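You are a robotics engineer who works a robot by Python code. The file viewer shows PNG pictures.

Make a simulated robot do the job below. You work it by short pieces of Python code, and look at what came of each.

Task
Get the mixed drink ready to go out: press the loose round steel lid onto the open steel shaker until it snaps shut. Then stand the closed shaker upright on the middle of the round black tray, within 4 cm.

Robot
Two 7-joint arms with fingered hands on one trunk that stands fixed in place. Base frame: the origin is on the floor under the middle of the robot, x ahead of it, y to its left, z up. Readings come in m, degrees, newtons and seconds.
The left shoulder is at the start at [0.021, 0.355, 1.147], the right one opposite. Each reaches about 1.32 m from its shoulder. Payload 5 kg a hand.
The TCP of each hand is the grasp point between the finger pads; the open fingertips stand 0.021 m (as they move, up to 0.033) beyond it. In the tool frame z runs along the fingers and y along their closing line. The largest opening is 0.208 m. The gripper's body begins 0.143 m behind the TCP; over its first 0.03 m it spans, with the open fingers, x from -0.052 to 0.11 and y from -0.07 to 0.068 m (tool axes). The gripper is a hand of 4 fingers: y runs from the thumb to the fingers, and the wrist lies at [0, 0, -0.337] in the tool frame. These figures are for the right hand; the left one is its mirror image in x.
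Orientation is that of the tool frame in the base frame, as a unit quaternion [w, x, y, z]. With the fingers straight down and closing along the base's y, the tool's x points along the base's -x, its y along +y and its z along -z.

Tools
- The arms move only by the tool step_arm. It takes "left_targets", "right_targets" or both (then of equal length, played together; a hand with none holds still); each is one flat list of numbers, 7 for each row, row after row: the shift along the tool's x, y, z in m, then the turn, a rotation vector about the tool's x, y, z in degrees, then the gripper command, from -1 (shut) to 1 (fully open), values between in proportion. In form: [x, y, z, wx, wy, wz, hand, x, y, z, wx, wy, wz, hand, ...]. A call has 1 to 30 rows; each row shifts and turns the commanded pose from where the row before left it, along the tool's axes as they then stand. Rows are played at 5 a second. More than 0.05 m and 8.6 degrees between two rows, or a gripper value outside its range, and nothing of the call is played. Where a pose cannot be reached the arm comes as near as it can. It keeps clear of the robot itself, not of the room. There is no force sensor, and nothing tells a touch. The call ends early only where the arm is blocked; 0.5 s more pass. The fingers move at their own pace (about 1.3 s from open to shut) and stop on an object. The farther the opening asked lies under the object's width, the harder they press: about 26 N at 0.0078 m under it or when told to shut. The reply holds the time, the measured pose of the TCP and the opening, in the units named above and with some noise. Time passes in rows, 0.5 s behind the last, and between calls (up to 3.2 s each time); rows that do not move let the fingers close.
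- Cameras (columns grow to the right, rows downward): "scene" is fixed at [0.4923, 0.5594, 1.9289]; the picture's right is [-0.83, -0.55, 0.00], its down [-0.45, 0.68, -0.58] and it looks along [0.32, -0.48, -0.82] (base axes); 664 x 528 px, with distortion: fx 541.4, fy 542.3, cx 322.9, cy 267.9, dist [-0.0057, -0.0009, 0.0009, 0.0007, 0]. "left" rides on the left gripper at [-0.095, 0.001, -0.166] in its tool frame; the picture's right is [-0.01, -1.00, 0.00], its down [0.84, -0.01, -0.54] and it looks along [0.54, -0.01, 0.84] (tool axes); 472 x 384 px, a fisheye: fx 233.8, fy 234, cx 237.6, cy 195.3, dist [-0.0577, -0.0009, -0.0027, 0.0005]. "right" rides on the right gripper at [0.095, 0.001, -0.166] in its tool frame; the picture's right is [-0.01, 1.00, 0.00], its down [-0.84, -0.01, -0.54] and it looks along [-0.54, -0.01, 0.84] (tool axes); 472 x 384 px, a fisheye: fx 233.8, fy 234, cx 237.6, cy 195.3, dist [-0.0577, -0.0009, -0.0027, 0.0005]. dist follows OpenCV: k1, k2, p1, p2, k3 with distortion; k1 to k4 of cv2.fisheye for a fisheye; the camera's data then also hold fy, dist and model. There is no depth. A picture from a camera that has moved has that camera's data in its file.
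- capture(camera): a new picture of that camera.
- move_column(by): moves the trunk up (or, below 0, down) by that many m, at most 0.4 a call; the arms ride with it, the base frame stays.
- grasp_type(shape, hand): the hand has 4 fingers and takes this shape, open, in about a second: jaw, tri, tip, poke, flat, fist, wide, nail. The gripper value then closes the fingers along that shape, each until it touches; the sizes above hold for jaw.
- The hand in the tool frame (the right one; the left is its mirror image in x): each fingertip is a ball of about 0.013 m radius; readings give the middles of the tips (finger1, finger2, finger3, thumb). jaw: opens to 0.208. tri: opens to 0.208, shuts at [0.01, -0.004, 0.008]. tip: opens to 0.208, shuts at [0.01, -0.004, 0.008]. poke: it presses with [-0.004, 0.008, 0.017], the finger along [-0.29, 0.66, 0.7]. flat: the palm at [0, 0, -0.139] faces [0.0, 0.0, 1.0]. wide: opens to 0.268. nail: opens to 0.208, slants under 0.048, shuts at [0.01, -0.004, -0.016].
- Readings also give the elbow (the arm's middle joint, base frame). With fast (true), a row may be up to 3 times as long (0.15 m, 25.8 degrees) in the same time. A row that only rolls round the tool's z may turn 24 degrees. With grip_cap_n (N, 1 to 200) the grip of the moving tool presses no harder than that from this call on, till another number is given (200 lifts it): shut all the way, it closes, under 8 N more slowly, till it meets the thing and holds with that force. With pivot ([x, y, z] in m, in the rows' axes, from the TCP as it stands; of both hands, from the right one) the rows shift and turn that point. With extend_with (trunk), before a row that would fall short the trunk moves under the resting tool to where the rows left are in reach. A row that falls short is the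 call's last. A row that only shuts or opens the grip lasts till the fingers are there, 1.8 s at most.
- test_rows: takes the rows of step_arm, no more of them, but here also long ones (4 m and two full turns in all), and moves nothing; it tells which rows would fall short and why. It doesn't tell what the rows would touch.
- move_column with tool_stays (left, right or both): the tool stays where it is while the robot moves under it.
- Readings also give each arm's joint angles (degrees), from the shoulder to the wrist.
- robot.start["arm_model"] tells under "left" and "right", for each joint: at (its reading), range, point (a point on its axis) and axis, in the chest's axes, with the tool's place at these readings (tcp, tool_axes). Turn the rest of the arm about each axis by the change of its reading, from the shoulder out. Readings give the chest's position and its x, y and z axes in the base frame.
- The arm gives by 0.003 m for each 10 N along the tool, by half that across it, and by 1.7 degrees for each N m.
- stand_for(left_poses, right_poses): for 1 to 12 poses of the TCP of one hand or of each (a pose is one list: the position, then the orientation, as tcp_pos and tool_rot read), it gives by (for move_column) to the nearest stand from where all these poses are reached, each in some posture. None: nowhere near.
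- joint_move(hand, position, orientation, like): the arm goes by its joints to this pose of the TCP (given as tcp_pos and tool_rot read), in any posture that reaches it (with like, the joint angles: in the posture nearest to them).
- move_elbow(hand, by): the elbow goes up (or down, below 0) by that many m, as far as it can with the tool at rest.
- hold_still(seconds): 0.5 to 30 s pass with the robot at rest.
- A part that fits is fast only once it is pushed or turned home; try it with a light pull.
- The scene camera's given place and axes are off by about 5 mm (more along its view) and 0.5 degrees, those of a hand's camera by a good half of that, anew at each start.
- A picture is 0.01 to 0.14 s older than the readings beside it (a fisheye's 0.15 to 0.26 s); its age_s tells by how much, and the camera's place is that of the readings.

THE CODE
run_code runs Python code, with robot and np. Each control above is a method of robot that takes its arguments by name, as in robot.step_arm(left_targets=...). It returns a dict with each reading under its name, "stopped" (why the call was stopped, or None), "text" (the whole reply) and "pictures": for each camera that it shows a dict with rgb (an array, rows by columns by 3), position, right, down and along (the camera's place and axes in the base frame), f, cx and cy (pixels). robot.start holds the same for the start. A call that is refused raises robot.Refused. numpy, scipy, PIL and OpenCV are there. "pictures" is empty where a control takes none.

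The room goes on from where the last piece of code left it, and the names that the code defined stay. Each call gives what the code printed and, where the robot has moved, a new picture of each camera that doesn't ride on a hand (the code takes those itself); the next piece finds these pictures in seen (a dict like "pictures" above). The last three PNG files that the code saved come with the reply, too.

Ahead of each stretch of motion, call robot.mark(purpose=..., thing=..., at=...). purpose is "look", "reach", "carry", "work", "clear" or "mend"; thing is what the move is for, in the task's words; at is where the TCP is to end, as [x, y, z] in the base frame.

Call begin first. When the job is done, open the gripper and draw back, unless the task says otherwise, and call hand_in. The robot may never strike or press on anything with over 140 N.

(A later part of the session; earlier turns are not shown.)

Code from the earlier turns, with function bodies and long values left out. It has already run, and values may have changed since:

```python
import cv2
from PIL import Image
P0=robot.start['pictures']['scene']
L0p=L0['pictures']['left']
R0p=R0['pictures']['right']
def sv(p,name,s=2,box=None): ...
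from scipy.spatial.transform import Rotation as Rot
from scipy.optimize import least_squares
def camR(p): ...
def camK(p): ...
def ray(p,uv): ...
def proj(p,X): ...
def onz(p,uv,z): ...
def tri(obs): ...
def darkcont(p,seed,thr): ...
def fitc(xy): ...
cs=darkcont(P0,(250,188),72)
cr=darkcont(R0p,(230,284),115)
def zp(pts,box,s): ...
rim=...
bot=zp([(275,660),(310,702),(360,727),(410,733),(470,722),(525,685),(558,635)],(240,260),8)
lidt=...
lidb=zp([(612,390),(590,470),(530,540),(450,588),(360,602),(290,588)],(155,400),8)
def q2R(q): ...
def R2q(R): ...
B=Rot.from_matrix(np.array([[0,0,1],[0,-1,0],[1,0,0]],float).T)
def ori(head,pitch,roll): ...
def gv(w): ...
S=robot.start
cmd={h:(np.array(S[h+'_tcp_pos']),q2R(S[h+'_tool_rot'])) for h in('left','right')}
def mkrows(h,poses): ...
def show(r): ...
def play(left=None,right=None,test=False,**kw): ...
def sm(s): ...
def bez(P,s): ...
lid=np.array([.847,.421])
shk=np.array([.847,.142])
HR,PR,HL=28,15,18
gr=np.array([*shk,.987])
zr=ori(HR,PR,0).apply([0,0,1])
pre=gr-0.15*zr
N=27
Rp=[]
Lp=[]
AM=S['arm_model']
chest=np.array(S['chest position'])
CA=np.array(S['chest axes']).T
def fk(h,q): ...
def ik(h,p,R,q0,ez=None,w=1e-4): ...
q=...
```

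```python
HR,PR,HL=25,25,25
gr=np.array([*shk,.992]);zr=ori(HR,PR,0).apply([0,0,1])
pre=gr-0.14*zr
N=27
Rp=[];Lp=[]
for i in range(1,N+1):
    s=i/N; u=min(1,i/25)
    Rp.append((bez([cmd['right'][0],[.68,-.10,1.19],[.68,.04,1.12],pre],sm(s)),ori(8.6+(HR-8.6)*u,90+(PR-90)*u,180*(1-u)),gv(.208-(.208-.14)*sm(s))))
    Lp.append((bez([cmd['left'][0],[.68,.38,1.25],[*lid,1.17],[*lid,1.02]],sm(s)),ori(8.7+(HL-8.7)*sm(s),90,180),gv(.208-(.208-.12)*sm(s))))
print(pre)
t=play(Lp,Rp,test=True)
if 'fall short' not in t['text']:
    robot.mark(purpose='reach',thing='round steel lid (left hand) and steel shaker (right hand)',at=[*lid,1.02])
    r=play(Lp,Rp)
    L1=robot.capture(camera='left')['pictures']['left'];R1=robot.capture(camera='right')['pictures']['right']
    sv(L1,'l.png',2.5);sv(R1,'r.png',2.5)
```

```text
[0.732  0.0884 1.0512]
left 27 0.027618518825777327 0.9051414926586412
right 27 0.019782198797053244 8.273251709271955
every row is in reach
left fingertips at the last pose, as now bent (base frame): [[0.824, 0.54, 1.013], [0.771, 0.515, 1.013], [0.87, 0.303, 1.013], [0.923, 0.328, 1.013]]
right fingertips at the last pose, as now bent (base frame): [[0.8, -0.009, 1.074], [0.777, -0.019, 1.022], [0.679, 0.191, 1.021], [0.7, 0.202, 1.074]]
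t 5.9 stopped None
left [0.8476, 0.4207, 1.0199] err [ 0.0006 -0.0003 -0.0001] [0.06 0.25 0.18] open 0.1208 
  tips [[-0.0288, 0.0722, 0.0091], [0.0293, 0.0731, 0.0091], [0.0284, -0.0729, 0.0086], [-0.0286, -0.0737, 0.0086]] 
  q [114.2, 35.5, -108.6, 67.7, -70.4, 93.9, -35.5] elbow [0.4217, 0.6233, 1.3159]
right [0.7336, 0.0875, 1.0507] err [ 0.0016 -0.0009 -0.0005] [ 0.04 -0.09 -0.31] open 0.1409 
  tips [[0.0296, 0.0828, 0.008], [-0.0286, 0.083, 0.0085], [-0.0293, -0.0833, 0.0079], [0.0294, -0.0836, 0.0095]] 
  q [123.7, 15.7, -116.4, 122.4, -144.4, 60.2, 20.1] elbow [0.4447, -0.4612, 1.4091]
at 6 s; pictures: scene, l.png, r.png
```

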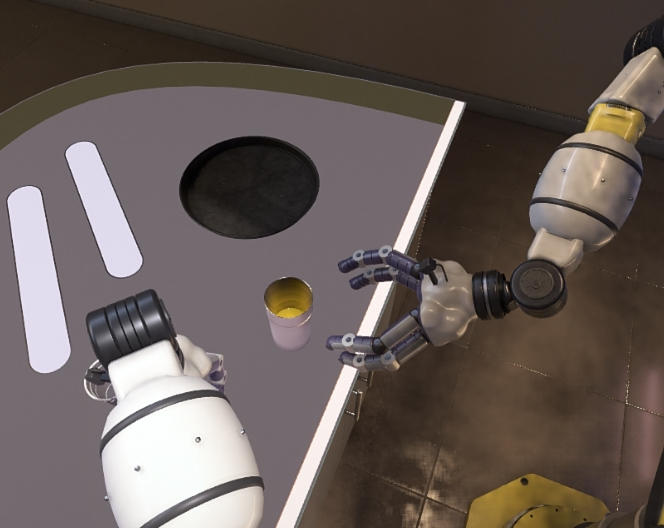

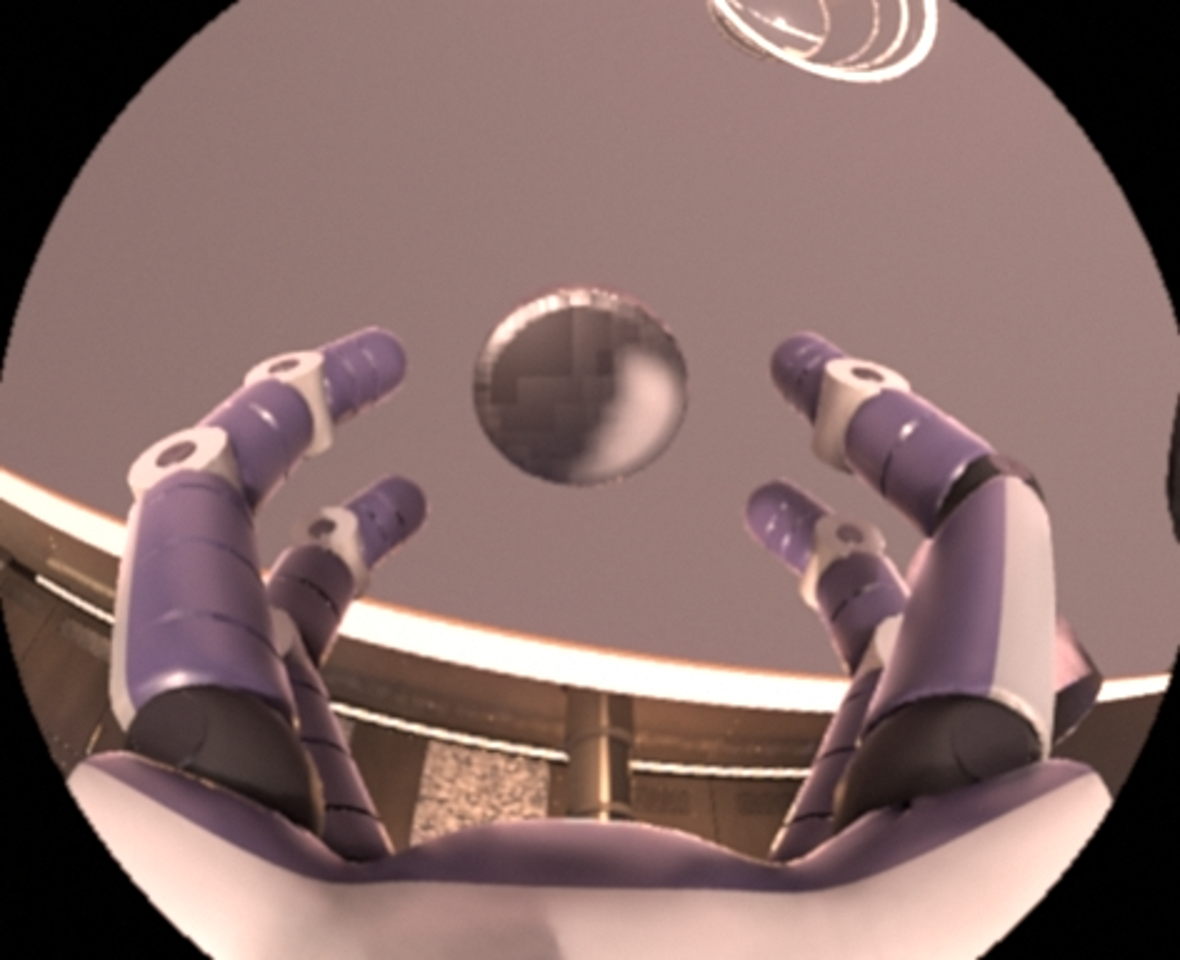

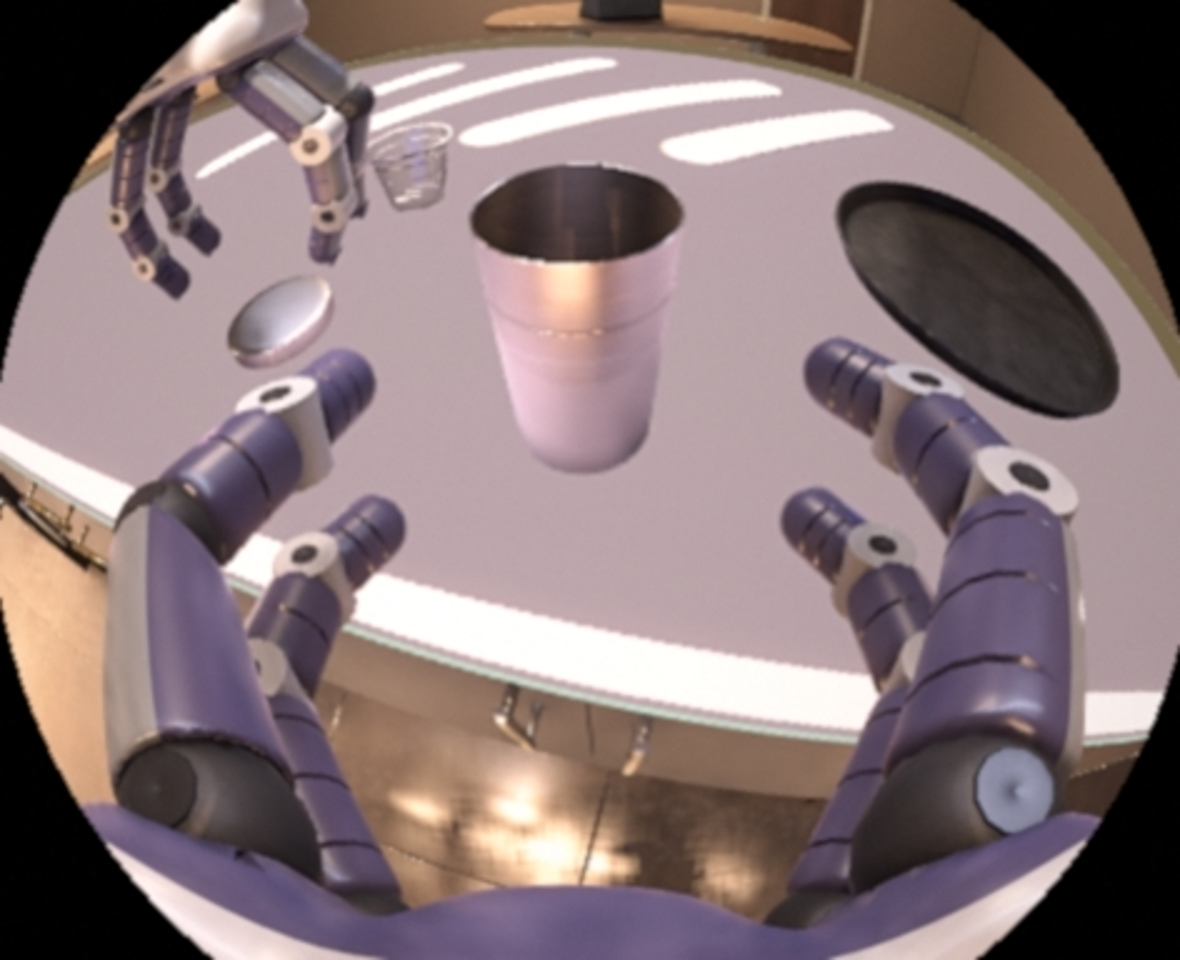

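```python
r1=r;P1=seen['scene']
def avg(cam,n=4):
    ps=[robot.capture(camera=cam)['pictures'][cam] for _ in range(n)]
    p=dict(ps[0]);p['rgb']=np.mean([x['rgb'] for x in ps],0).round().astype(np.uint8)
    for k in('position','right','down','along'):p[k]=np.mean([x[k] for x in ps],0)
    return p
L1=avg('left');R1=avg('right');P1=avg('scene')
sv(L1,'a.png',9,(180,105,285,205));sv(R1,'b.png',8,(175,55,285,200));sv(R1,'c.png',14,(80,100,145,155))
```

```text
at 6 s; pictures: a.png, b.png, c.png
```

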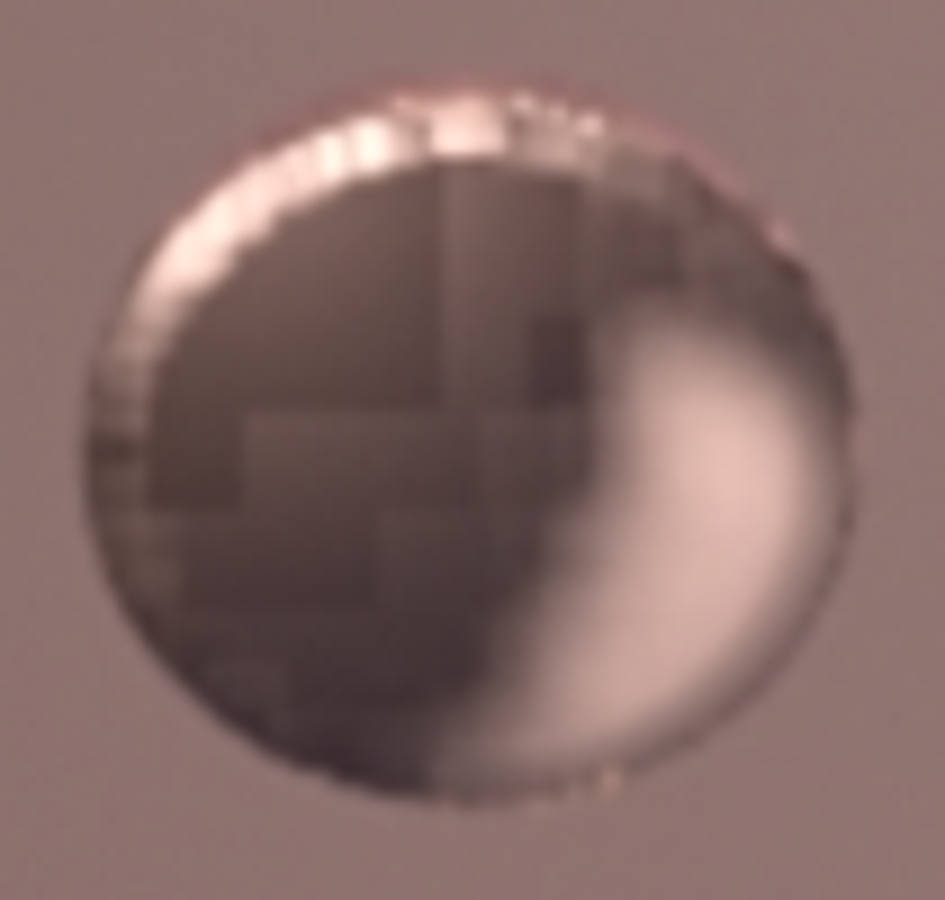

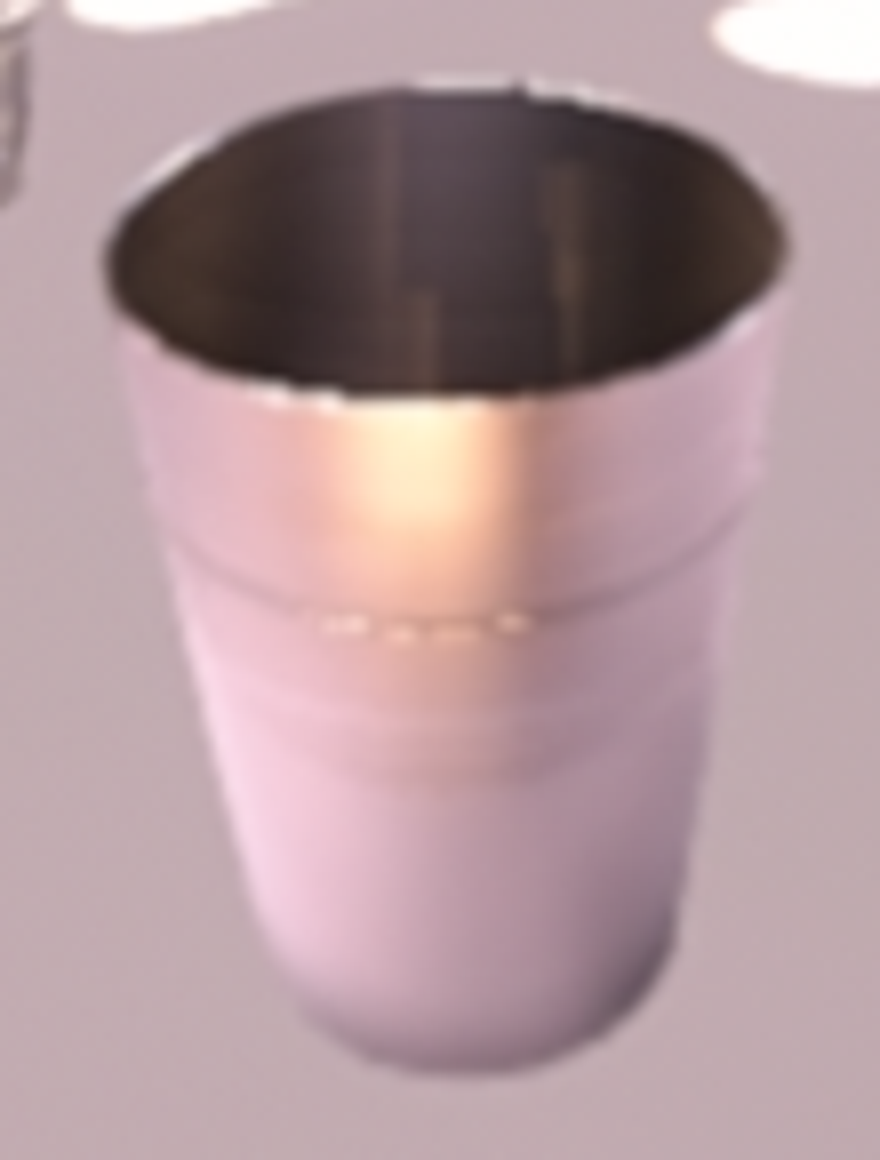

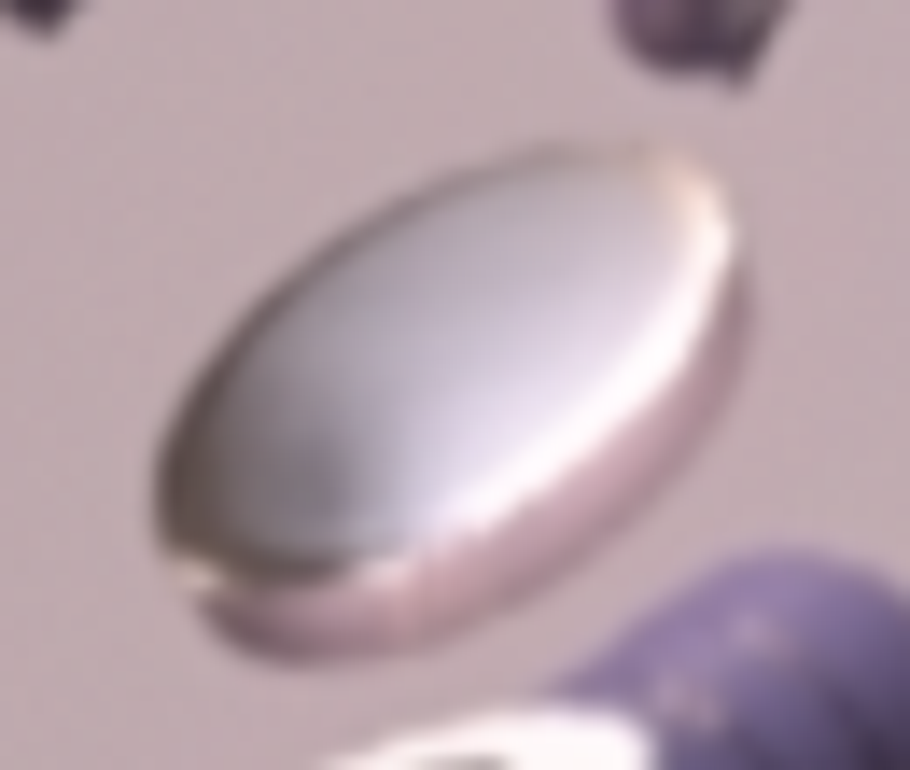

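```python
lidL_top=zp([(84,455),(100,550),(160,660),(250,745),(360,795),(470,808),(600,788),(720,725),(812,620),(854,500),(855,420)],(180,105),9)
lidL_bot=zp([(190,205),(260,138),(360,88),(460,70),(560,82),(660,122),(740,180)],(180,105),9)
rimR=zp([(102,265),(122,208),(200,143),(300,103),(400,84),(480,80),(580,96),(700,138),(768,195),(793,248),(765,308),(680,362),(560,396),(440,405),(330,401),(230,381),(150,338)],(175,55),8)
botR=zp([(295,1003),(350,1050),(410,1073),(470,1079),(540,1068),(610,1032),(660,982),(678,935)],(175,55),8)
lidR_top=zp([(153,500),(175,420),(245,318),(350,228),(470,166),(570,143),(660,152),(720,195),(738,245),(690,360),(580,465),(450,545),(300,590),(200,580)],(80,100),14)
lidR_bot=zp([(205,622),(250,657),(320,668),(420,648),(540,588),(650,500),(725,400),(752,320)],(80,100),14)
trR=darkcont(R1,(390,118),110)
def adj(p,d):
    p2=dict(p);M=camR(p);p2['position']=np.array(p['position'])+M.T@d[:3]
    M2=Rot.from_rotvec(d[3:]).as_matrix().T@M
    p2['right'],p2['down'],p2['along']=M2;return p2
TH=np.linspace(0,2*np.pi,241)
def circ(c,z,r): return np.c_[c[0]+r*np.cos(TH),c[1]+r*np.sin(TH),np.full(len(TH),z)]
def cres(p,uv,c,z,r):
    X=onz(p,uv,z);v=X[:,:2]-c;n=v/np.linalg.norm(v,axis=1,keepdims=True)
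    Y=np.c_[c+r*n,np.full(len(n),z)];T=np.c_[-n[:,1],n[:,0],0*n[:,0]]
    a=proj(p,Y);t=proj(p,Y+1e-4*T)-a;t/=np.linalg.norm(t,axis=1,keepdims=True)
    return (uv-a)[:,0]*t[:,1]-(uv-a)[:,1]*t[:,0]
def edgepts(p,cols,r0,r1):
    g=p['rgb'][...,1].astype(float);out=[]
    for c,a,b in zip(cols,r0,r1):
        v=g[a:b,c];d=np.abs(np.diff(v));k=d.argmax();w=d[max(k-2,0):k+3];out.append((c,a+.5+(w*np.arange(max(k-2,0),max(k-2,0)+len(w))).sum()/w.sum()))
    return np.array(out)
eL1=edgepts(L1,[10,30,160,220,280,320,455],[182,192,235,250,262,264,262],[196,206,249,263,274,277,275])
eR1=edgepts(R1,[10,35,160,220,280,320,450],[166,180,225,243,257,263,268],[179,193,240,258,270,276,282])
eL0=edgepts(L0p,[50,150,250,350,440],[70,30,22,33,68],[82,43,35,47,83])
eR0=edgepts(R0p,[130,200,300,430],[178,170,163,164],[190,183,176,177])
eS=edgepts(P1,[290,320,370,410,445],[470,400,285,195,112],[500,428,312,218,134])
print(eL1,eR1,eS)
def unpack(x): return dict(lid=x[0:2],rl=x[2],zt=x[3],zl=x[4],sh=x[5:7],zs=x[7],rs=x[8],rb=x[9],tr=x[10:12],ztr=x[12],rtr=x[13],e=x[14:16],dS=x[16:22],dL=x[22:28],dR=x[28:34])
def F(x):
    u=unpack(x);s=adj(P0,u['dS']);l=adj(L1,u['dL']);rr=adj(R1,u['dR']);r0=adj(R0p,u['dR']);l0=adj(L0p,u['dL'])
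    o=[cres(s,lidt,u['lid'],u['zl'],u['rl']),cres(s,lidb,u['lid'],u['zt'],u['rl']),cres(l,lidL_top,u['lid'],u['zl'],u['rl']),cres(l,lidL_bot,u['lid'],u['zt'],u['rl']),
       cres(rr,lidR_top,u['lid'],u['zl'],u['rl']),cres(rr,lidR_bot,u['lid'],u['zt'],u['rl']),
       cres(s,rim,u['sh'],u['zs'],u['rs']),cres(rr,rimR,u['sh'],u['zs'],u['rs']),cres(s,bot,u['sh'],u['zt']+.002,u['rb']),cres(rr,botR,u['sh'],u['zt']+.002,u['rb'])]
    o=[a/.4 for a in o]
    for p,c in((s,cs),(r0,cr),(rr,trR)): o.append(cres(p,c[::len(c)//12],u['tr'],u['ztr'],u['rtr'])/1.0)
    for p,e in((l,eL1),(rr,eR1),(l0,eL0),(r0,eR0),(s,eS)):
        X=onz(p,e,u['zt']);d=np.linalg.norm(X-p['position'],axis=1)
        o.append((X[:,0]-u['e'][0]-u['e'][1]*X[:,1])/(d/p['f']*1.0))
    o+= [u['dS'][:3]/[.004,.004,.008],u['dS'][3:]/np.radians(.4),u['dL'][:3]/.0025,u['dL'][3:]/np.radians(.3),u['dR'][:3]/.0025,u['dR'][3:]/np.radians(.3)]
    return o
x0=np.r_[.847,.421,.0495,.925,.938,.847,.142,1.072,.0455,.04,1.172,-.14,.95,.175,.745,-.2,np.zeros(18)]
sol=least_squares(lambda x:np.concatenate(F(x)),x0,loss='soft_l1',x_scale=.01)
U=unpack(sol.x);print(U);print([round(float(np.sqrt(np.mean(a**2))),2) for a in F(sol.x)])
print(unpack(np.sqrt(np.diag(np.linalg.inv(sol.jac.T@sol.jac)))))
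def tipsW(r,h): return np.array(r[h+'_tcp_pos'])+q2R(r[h+'_tool_rot']).apply(r[h+'_fingertips'])
def overlay(p,name,s,box=None,curves=(),balls=()):
    box=box or (0,0,p['rgb'].shape[1],p['rgb'].shape[0])
    im=Image.fromarray(p['rgb']).crop(box);im=np.array(im.resize((int(im.width*s),int(im.height*s)),Image.BICUBIC))
    f=lambda X:((proj(p,X)-box[:2]+.5)*s-.5)
    for c in curves:
        for a in f(c)[::3]: cv2.circle(im,tuple(int(round(v)) for v in a),1,(0,255,0),-1)
    for b in balls:
        d=b-p['position'];d/=np.linalg.norm(d);e1=np.cross(d,[.1,.2,1]);e1/=np.linalg.norm(e1);e2=np.cross(d,e1)
        for a in f(b+.013*(np.outer(np.cos(TH),e1)+np.outer(np.sin(TH),e2)))[::6]: cv2.circle(im,tuple(int(round(v)) for v in a),1,(255,255,0),-1)
    Image.fromarray(im).save(name)
C=[circ(U['lid'],U['zt'],U['rl']),circ(U['lid'],U['zl'],U['rl']),circ(U['sh'],U['zs'],U['rs']),circ(U['sh'],U['zt'],U['rb'])]
T=np.r_[tipsW(r1,'left'),tipsW(r1,'right')]
overlay(adj(L1,U['dL']),'a.png',4,(110,90,370,260),C,T);overlay(adj(R1,U['dR']),'b.png',3.5,(30,40,380,250),C,T)
```

```text
[[ 10.     192.4559]
 [ 30.     201.6095]
 [160.     244.2778]
 [220.     257.0537]
 [280.     266.3   ]
 [320.     270.4632]
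 [455.     270.795 ]] [[ 10.     174.858 ]
 [ 35.     186.6605]
 [160.     230.8718]
 [220.     246.7597]
 [280.     259.25  ]
 [320.     265.8797]
 [450.     276.378 ]] [[290.     491.7793]
 [320.     420.9308]
 [370.     301.5244]
 [410.     206.4134]
 [445.     123.3421]]
{'lid': array([0.8341, 0.4176]), 'rl': np.float64(0.04888052969843444), 'zt': np.float64(0.9319266502560495), 'zl': np.float64(0.9457909268712253), 'sh': array([0.8353, 0.1404]), 'zs': np.float64(1.0804151656514267), 'rs': np.float64(0.045355718135758796), 'rb': np.float64(0.039011726517583875), 'tr': array([ 1.1629, -0.1432]), 'ztr': np.float64(0.9501241305688445), 'rtr': np.float64(0.17612982235579616), 'e': array([ 0.7374, -0.1994]), 'dS': array([ 0.0027, -0.0006, -0.0015,  0.0001,  0.0062, -0.0036]), 'dL': array([ 0.0069,  0.0034,  0.0002,  0.0014,  0.0014, -0.0003]), 'dR': array([ 0.0004, -0.0037,  0.0045, -0.0027,  0.    ,  0.0027])}
[0.35, 0.71, 0.49, 0.98, 0.78, 0.75, 0.46, 0.83, 0.4, 0.38, 0.61, 0.96, 1.39, 0.54, 0.46, 0.42, 0.53, 0.62, 0.42, 0.59, 1.77, 0.21, 1.34, 0.42]
{'lid': array([0.0023, 0.002 ]), 'rl': np.float64(0.00022057919629472227), 'zt': np.float64(0.003021630915119488), 'zl': np.float64(0.003036968107560617), 'sh': array([0.0021, 0.0014]), 'zs': np.float64(0.0028714612195196066), 'rs': np.float64(0.00024315068791651425), 'rb': np.float64(0.00039499747211703797), 'tr': array([0.0042, 0.0021]), 'ztr': np.float64(0.004095449309273133), 'rtr': np.float64(0.0012149903234813272), 'e': array([0.0021, 0.0036]), 'dS': array([0.0037, 0.003 , 0.0044, 0.0024, 0.0032, 0.0033]), 'dL': array([0.0021, 0.0038, 0.0017, 0.004 , 0.0038, 0.0032]), 'dR': array([0.0016, 0.0013, 0.0034, 0.0026, 0.0024, 0.0031])}
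at 6 s; pictures: a.png, b.png
```

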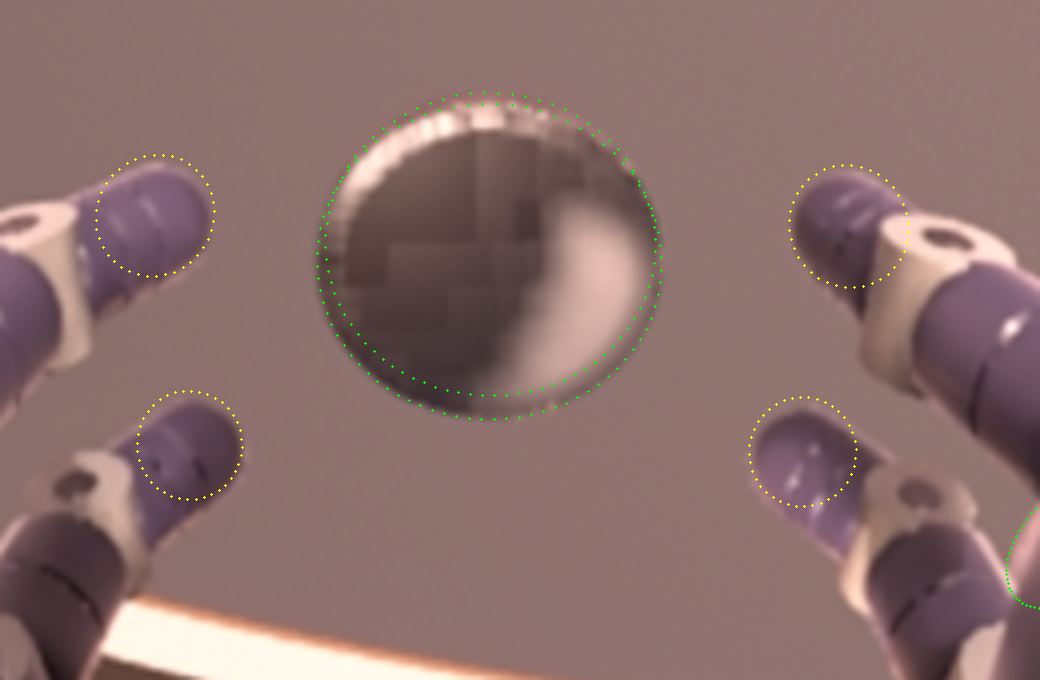

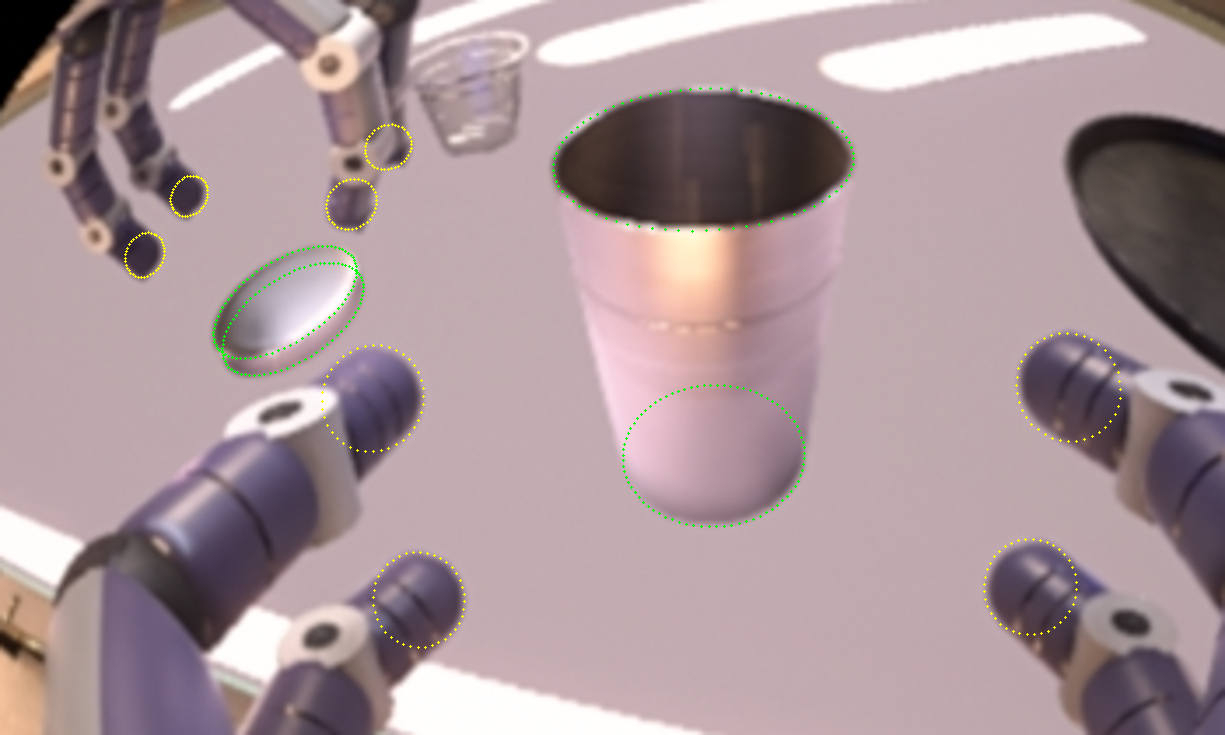

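```python
tl=zp([(158,219),(193,449),(801,457),(845,224)],(110,90),4)
trr=zp([(1068,379),(1029,583),(421,594),(374,395)],(30,40),3.5)
tlr=zp([(189,197),(143,255),(351,205)],(30,40),3.5)
TL=tipsW(r1,'left');TR=tipsW(r1,'right')
print(proj(L1,TL),tl,proj(R1,TR),trr,proj(R1,TL),tlr,sep='\n')
def F2(x):
    u=unpack(x);l=adj(L1,u['dL']);rr=adj(R1,u['dR'])
    return F(x)+[(proj(l,TL)-tl).ravel()/1.0,(proj(rr,TR)-trr).ravel()/1.0,(proj(rr,TL[:3])-tlr).ravel()/.8]
sol=least_squares(lambda x:np.concatenate(F2(x)),sol.x,loss='soft_l1',x_scale=.01)
U=unpack(sol.x);print(U);print([round(float(np.sqrt(np.mean(a**2))),2) for a in F2(sol.x)])
print(unpack(np.sqrt(np.diag(np.linalg.inv(sol.jac.T@sol.jac)))))
```

```text
[[155.6935 146.6274]
 [163.8745 204.1989]
 [317.1067 205.7242]
 [329.5191 150.243 ]]
[[149.125 144.375]
 [157.875 201.875]
 [309.875 203.875]
 [320.875 145.625]]
[[333.1129 147.7525]
 [322.7022 204.0396]
 [151.0526 207.1836]
 [138.8521 150.3178]]
[[334.7857 147.9286]
 [323.6429 206.2143]
 [149.9286 209.3571]
 [136.5    152.5   ]]
[[ 85.3727  94.776 ]
 [ 72.8357 111.2924]
 [131.7636  97.1661]
 [142.0798  81.2125]]
[[ 83.6429  95.9286]
 [ 70.5    112.5   ]
 [129.9286  98.2143]]
{'lid': array([0.8345, 0.418 ]), 'rl': np.float64(0.04897690385481903), 'zt': np.float64(0.9318561650913971), 'zl': np.float64(0.9457142292954538), 'sh': array([0.8351, 0.1402]), 'zs': np.float64(1.0802016590505292), 'rs': np.float64(0.04548839398195896), 'rb': np.float64(0.039157752280707024), 'tr': array([ 1.1621, -0.1438]), 'ztr': np.float64(0.9504649733660527), 'rtr': np.float64(0.1761277177390687), 'e': array([ 0.7368, -0.1975]), 'dS': array([ 0.0024, -0.0006, -0.003 , -0.    ,  0.007 , -0.0014]), 'dL': array([ 0.0068,  0.0027, -0.0006,  0.0002,  0.0007,  0.0011]), 'dR': array([ 0.0001, -0.0025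,  0.0041, -0.0005,  0.0009,  0.0044])}
[0.36, 0.71, 0.5, 0.98, 0.79, 0.79, 0.47, 0.82, 0.38, 0.4, 0.59, 0.91, 1.44, 0.63, 0.4, 0.62, 0.83, 0.72, 0.42, 0.59, 1.7, 0.14, 1.12, 0.5, 0.68, 0.61, 0.28]
{'lid': array([0.0005, 0.0006]), 'rl': np.float64(0.00017583230338103154), 'zt': np.float64(0.0007956652365706621), 'zl': np.float64(0.0007544050930940199), 'sh': array([0.0006, 0.0005]), 'zs': np.float64(0.0007284540641935113), 'rs': np.float64(0.00018748718238305713), 'rb': np.float64(0.00035420911312418956), 'tr': array([0.0032, 0.0019]), 'ztr': np.float64(0.002638765713607401), 'rtr': np.float64(0.0010382363565980825), 'e': array([0.0008, 0.0026]), 'dS': array([0.0032, 0.0025, 0.0023, 0.0023, 0.0031, 0.0023]), 'dL': array([0.001 , 0.001 , 0.0009, 0.0034, 0.0037, 0.0026]), 'dR': array([0.0007, 0.0007, 0.0009, 0.0019, 0.0019, 0.0018])}
at 6 s; pictures: none, as the robot has not moved
```

```python
lid=U['lid'].copy();shk=U['sh'].copy();ZT=U['zt']
hd=np.array([np.cos(np.radians(HR)),np.sin(np.radians(HR))])
gr=np.array([*(shk-0.005*hd),.992])
RL=ori(HL,90,180);RR=ori(HR,PR,0)
N=9;Lp=[];Rp=[]
for i in range(1,N+1):
    s=sm(i/N)
    Lp.append((bez([cmd['left'][0],[*lid,.995],[*lid,.975],[*lid,.9545]],1-(1-s)**1.4),RL,gv(.12-.012*s)))
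    Rp.append((bez([cmd['right'][0],gr-.06*zr,gr],s),RR,gv(.14-.02*s)))
for wl,wr in((.098,.105),(.088,.092),(.078,.08),(.06,.06)):
    Lp.append((Lp[-1][0],RL,gv(wl)));Rp.append((gr,RR,gv(wr)))
robot.mark(purpose='reach',thing='round steel lid (left hand) and steel shaker (right hand)',at=[*lid,.9545])
r2=play(Lp,Rp)
L2=avg('left');R2=avg('right')
sv(L2,'l.png',2.5);sv(R2,'r.png',2.5)
```

```text
t 10.9 stopped None
left [0.8351, 0.4183, 0.9583] err [0.0006 0.0003 0.0038] [0.17 0.27 0.18] open 0.0762 
  tips [[-0.0296, 0.0497, 0.0084], [0.0292, 0.0493, 0.007], [0.0288, -0.0511, 0.0082], [-0.0315, -0.05, 0.008]] 
  q [111.9, 37.9, -110.2, 73.4, -71.7, 88.9, -32.9] elbow [0.4194, 0.6386, 1.2922]
right [0.8305, 0.1364, 0.9913] err [-0.     -0.0017 -0.0007] [ 0.14 -0.22 -0.22] open 0.076 
  tips [[0.0288, 0.0488, 0.0071], [-0.029, 0.0481, 0.0065], [-0.029, -0.0489, 0.0082], [0.0306, -0.0509, 0.0074]] 
  q [115.6, 9.5, -118.8, 106.6, -148.5, 53.4, 17.8] elbow [0.4877, -0.4091, 1.3497]
at 11 s; pictures: scene, l.png, r.png
```

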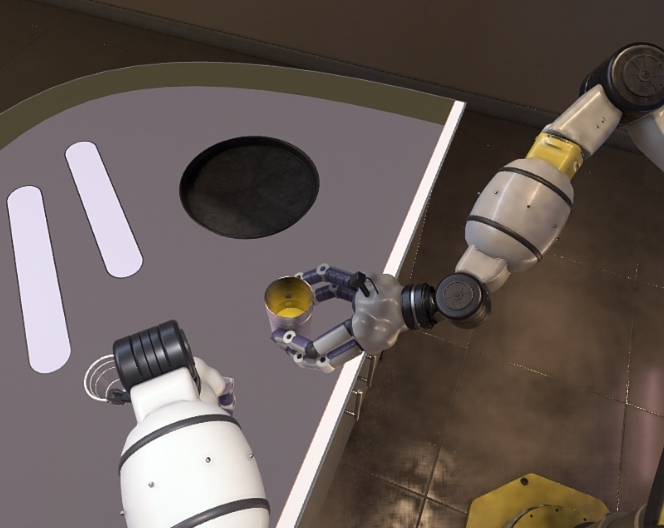

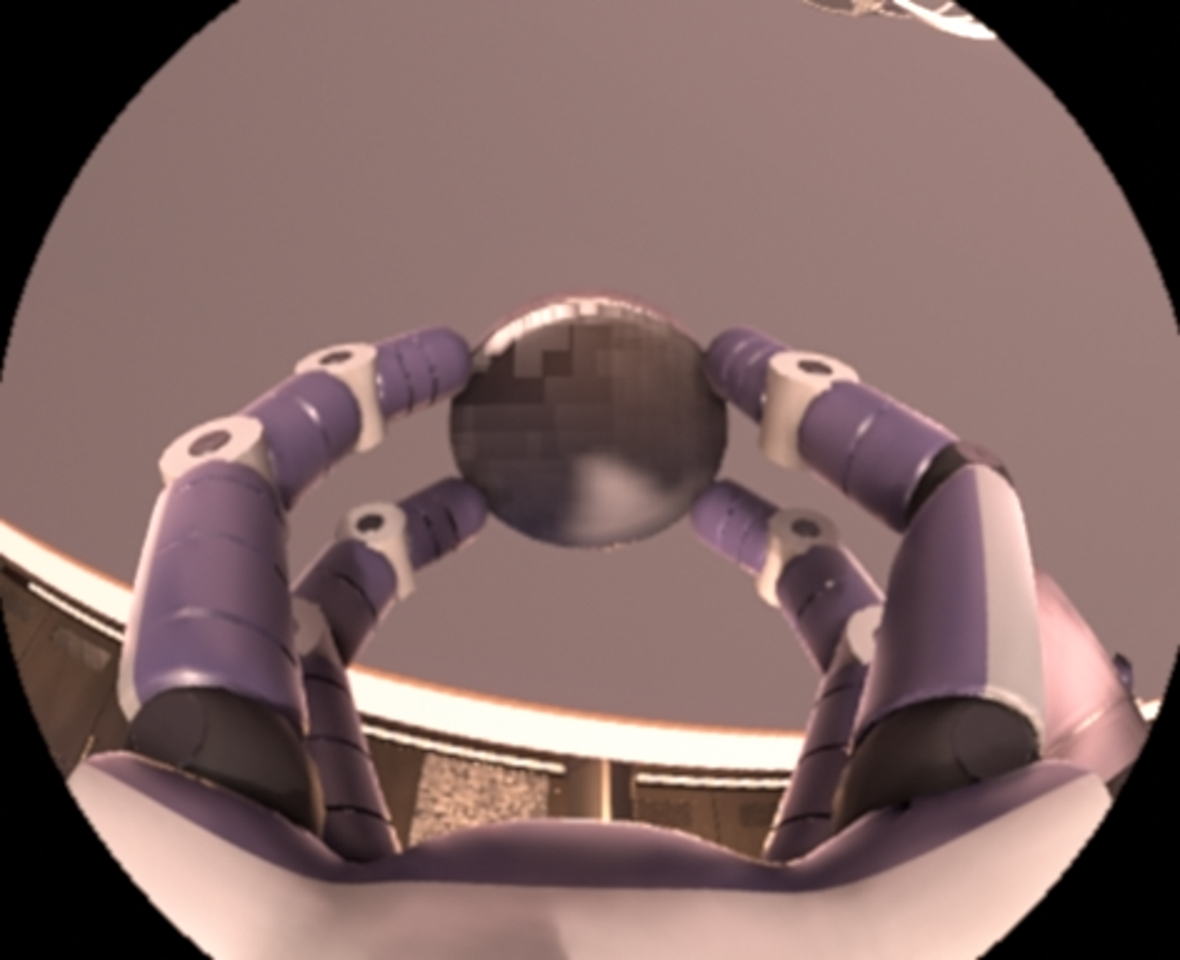

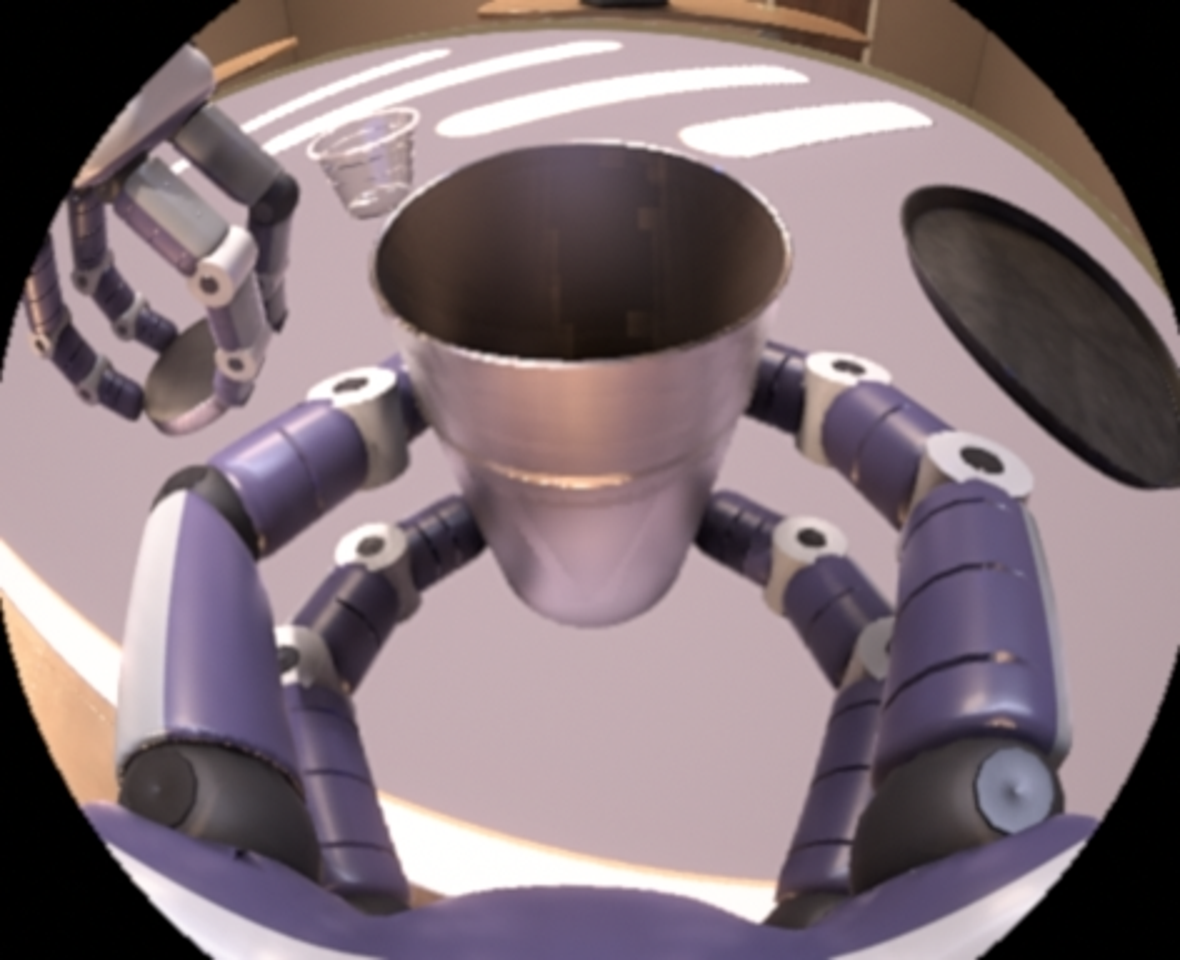

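```python
robot.mark(purpose='carry',thing='round steel lid',at=[*shk,1.125])
gL=gv(.06);gR=gv(.06)
r3=play([([*lid,z],RL,gL) for z in (.958,.964,.973,.985)])
L3=avg('left');R3=avg('right')
sv(L3,'a.png',6,(160,100,310,240));sv(R3,'b.png',8,(10,90,130,190));sv(R3,'c.png',5,(135,45,335,265))
```

```text
t 12.2 stopped None
left [0.8323, 0.4183, 0.9868] err [-0.0022  0.0003  0.0018] [0.06 0.25 0.18] open 0.063 
  tips [[-0.029, 0.0416, 0.0073], [0.0297, 0.0416, 0.0067], [0.0289, -0.0451, 0.0089], [-0.0303, -0.041, 0.0064]] 
  q [113.2, 37.5, -109.3, 72.4, -71.1, 91.1, -33.1] elbow [0.4159, 0.64, 1.3024]
right [0.8305, 0.1365, 0.9913] err [-0.     -0.0016 -0.0007] [ 0.14 -0.22 -0.22] open 0.076 
  tips [[0.0288, 0.0488, 0.0071], [-0.029, 0.0481, 0.0065], [-0.029, -0.0489, 0.0082], [0.0306, -0.0509, 0.0074]] 
  q [115.6, 9.5, -118.8, 106.6, -148.5, 53.4, 17.8] elbow [0.4877, -0.4091, 1.3497]
at 12 s; pictures: scene, a.png, b.png, c.png
```

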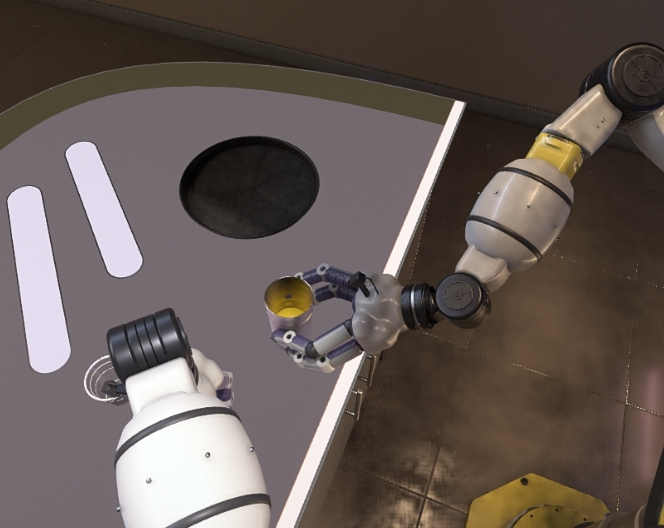

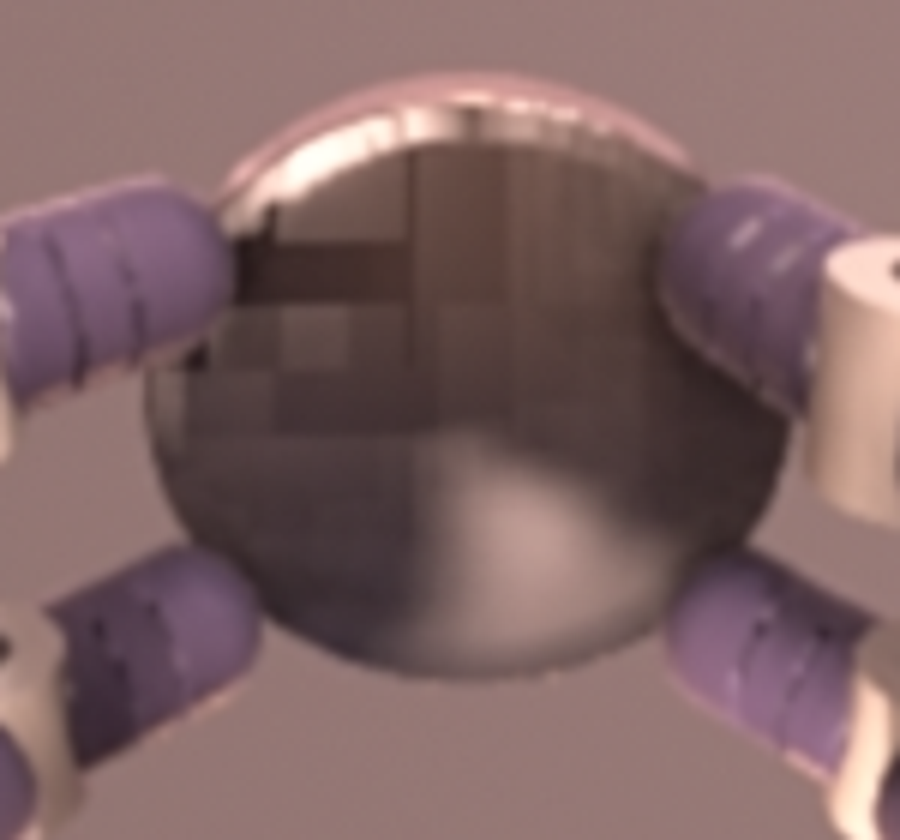

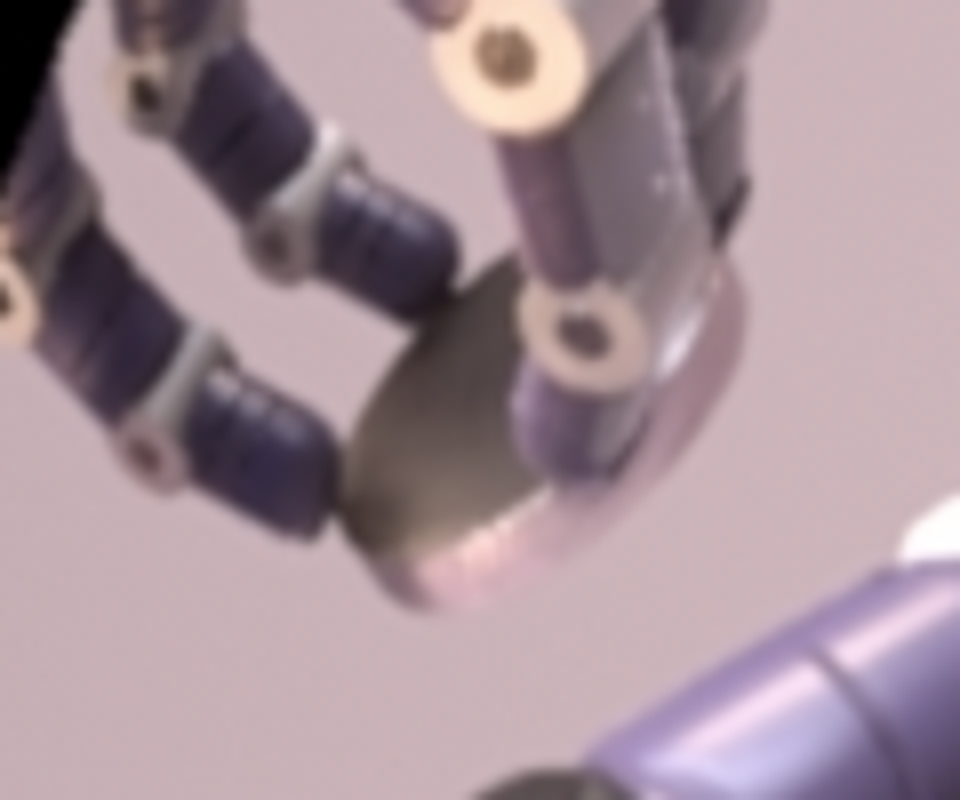

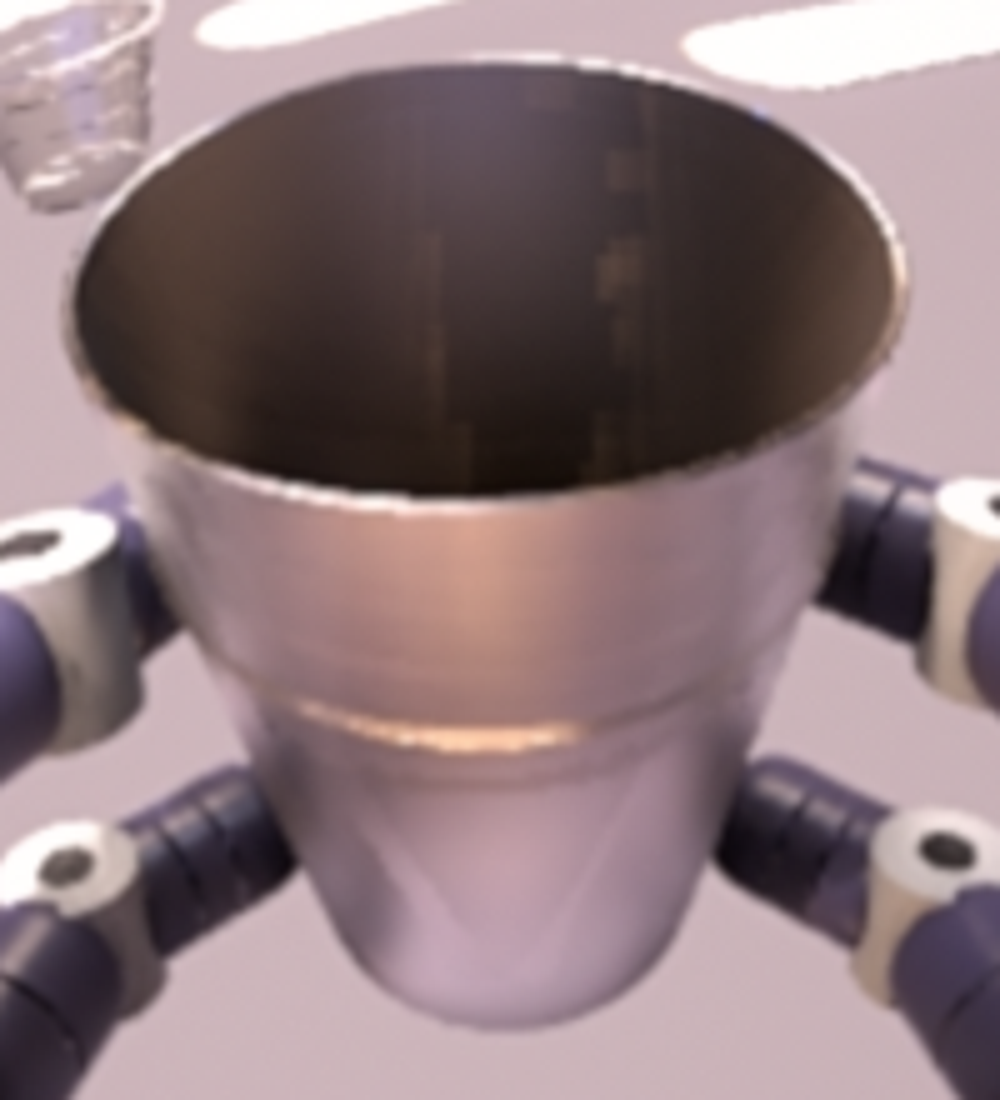

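```python
L4=avg('left');R4=avg('right')
c=robot.capture(camera='left');print(c.keys(),c['text'])
C=[circ(U['lid'],U['zt'],U['rl']),circ(U['lid'],U['zl'],U['rl'])]
overlay(adj(L4,U['dL']),'a.png',6,(160,100,310,240),C,tipsW(r3,'left'));overlay(adj(R4,U['dR']),'b.png',8,(10,90,130,190),C,tipsW(r3,'left'))
overlay(adj(R2,U['dR']),'c.png',8,(10,90,130,190),C,tipsW(r2,'left'))
print(L3['position'],L4['position'],L2['position'])
```

```text
dict_keys(['stopped', 'text', 'taken', 'pictures']) taken
[0.919  0.46   1.1512] [0.919  0.46   1.1512] [0.9203 0.4611 1.123 ]
at 12 s; pictures: a.png, b.png, c.png
```

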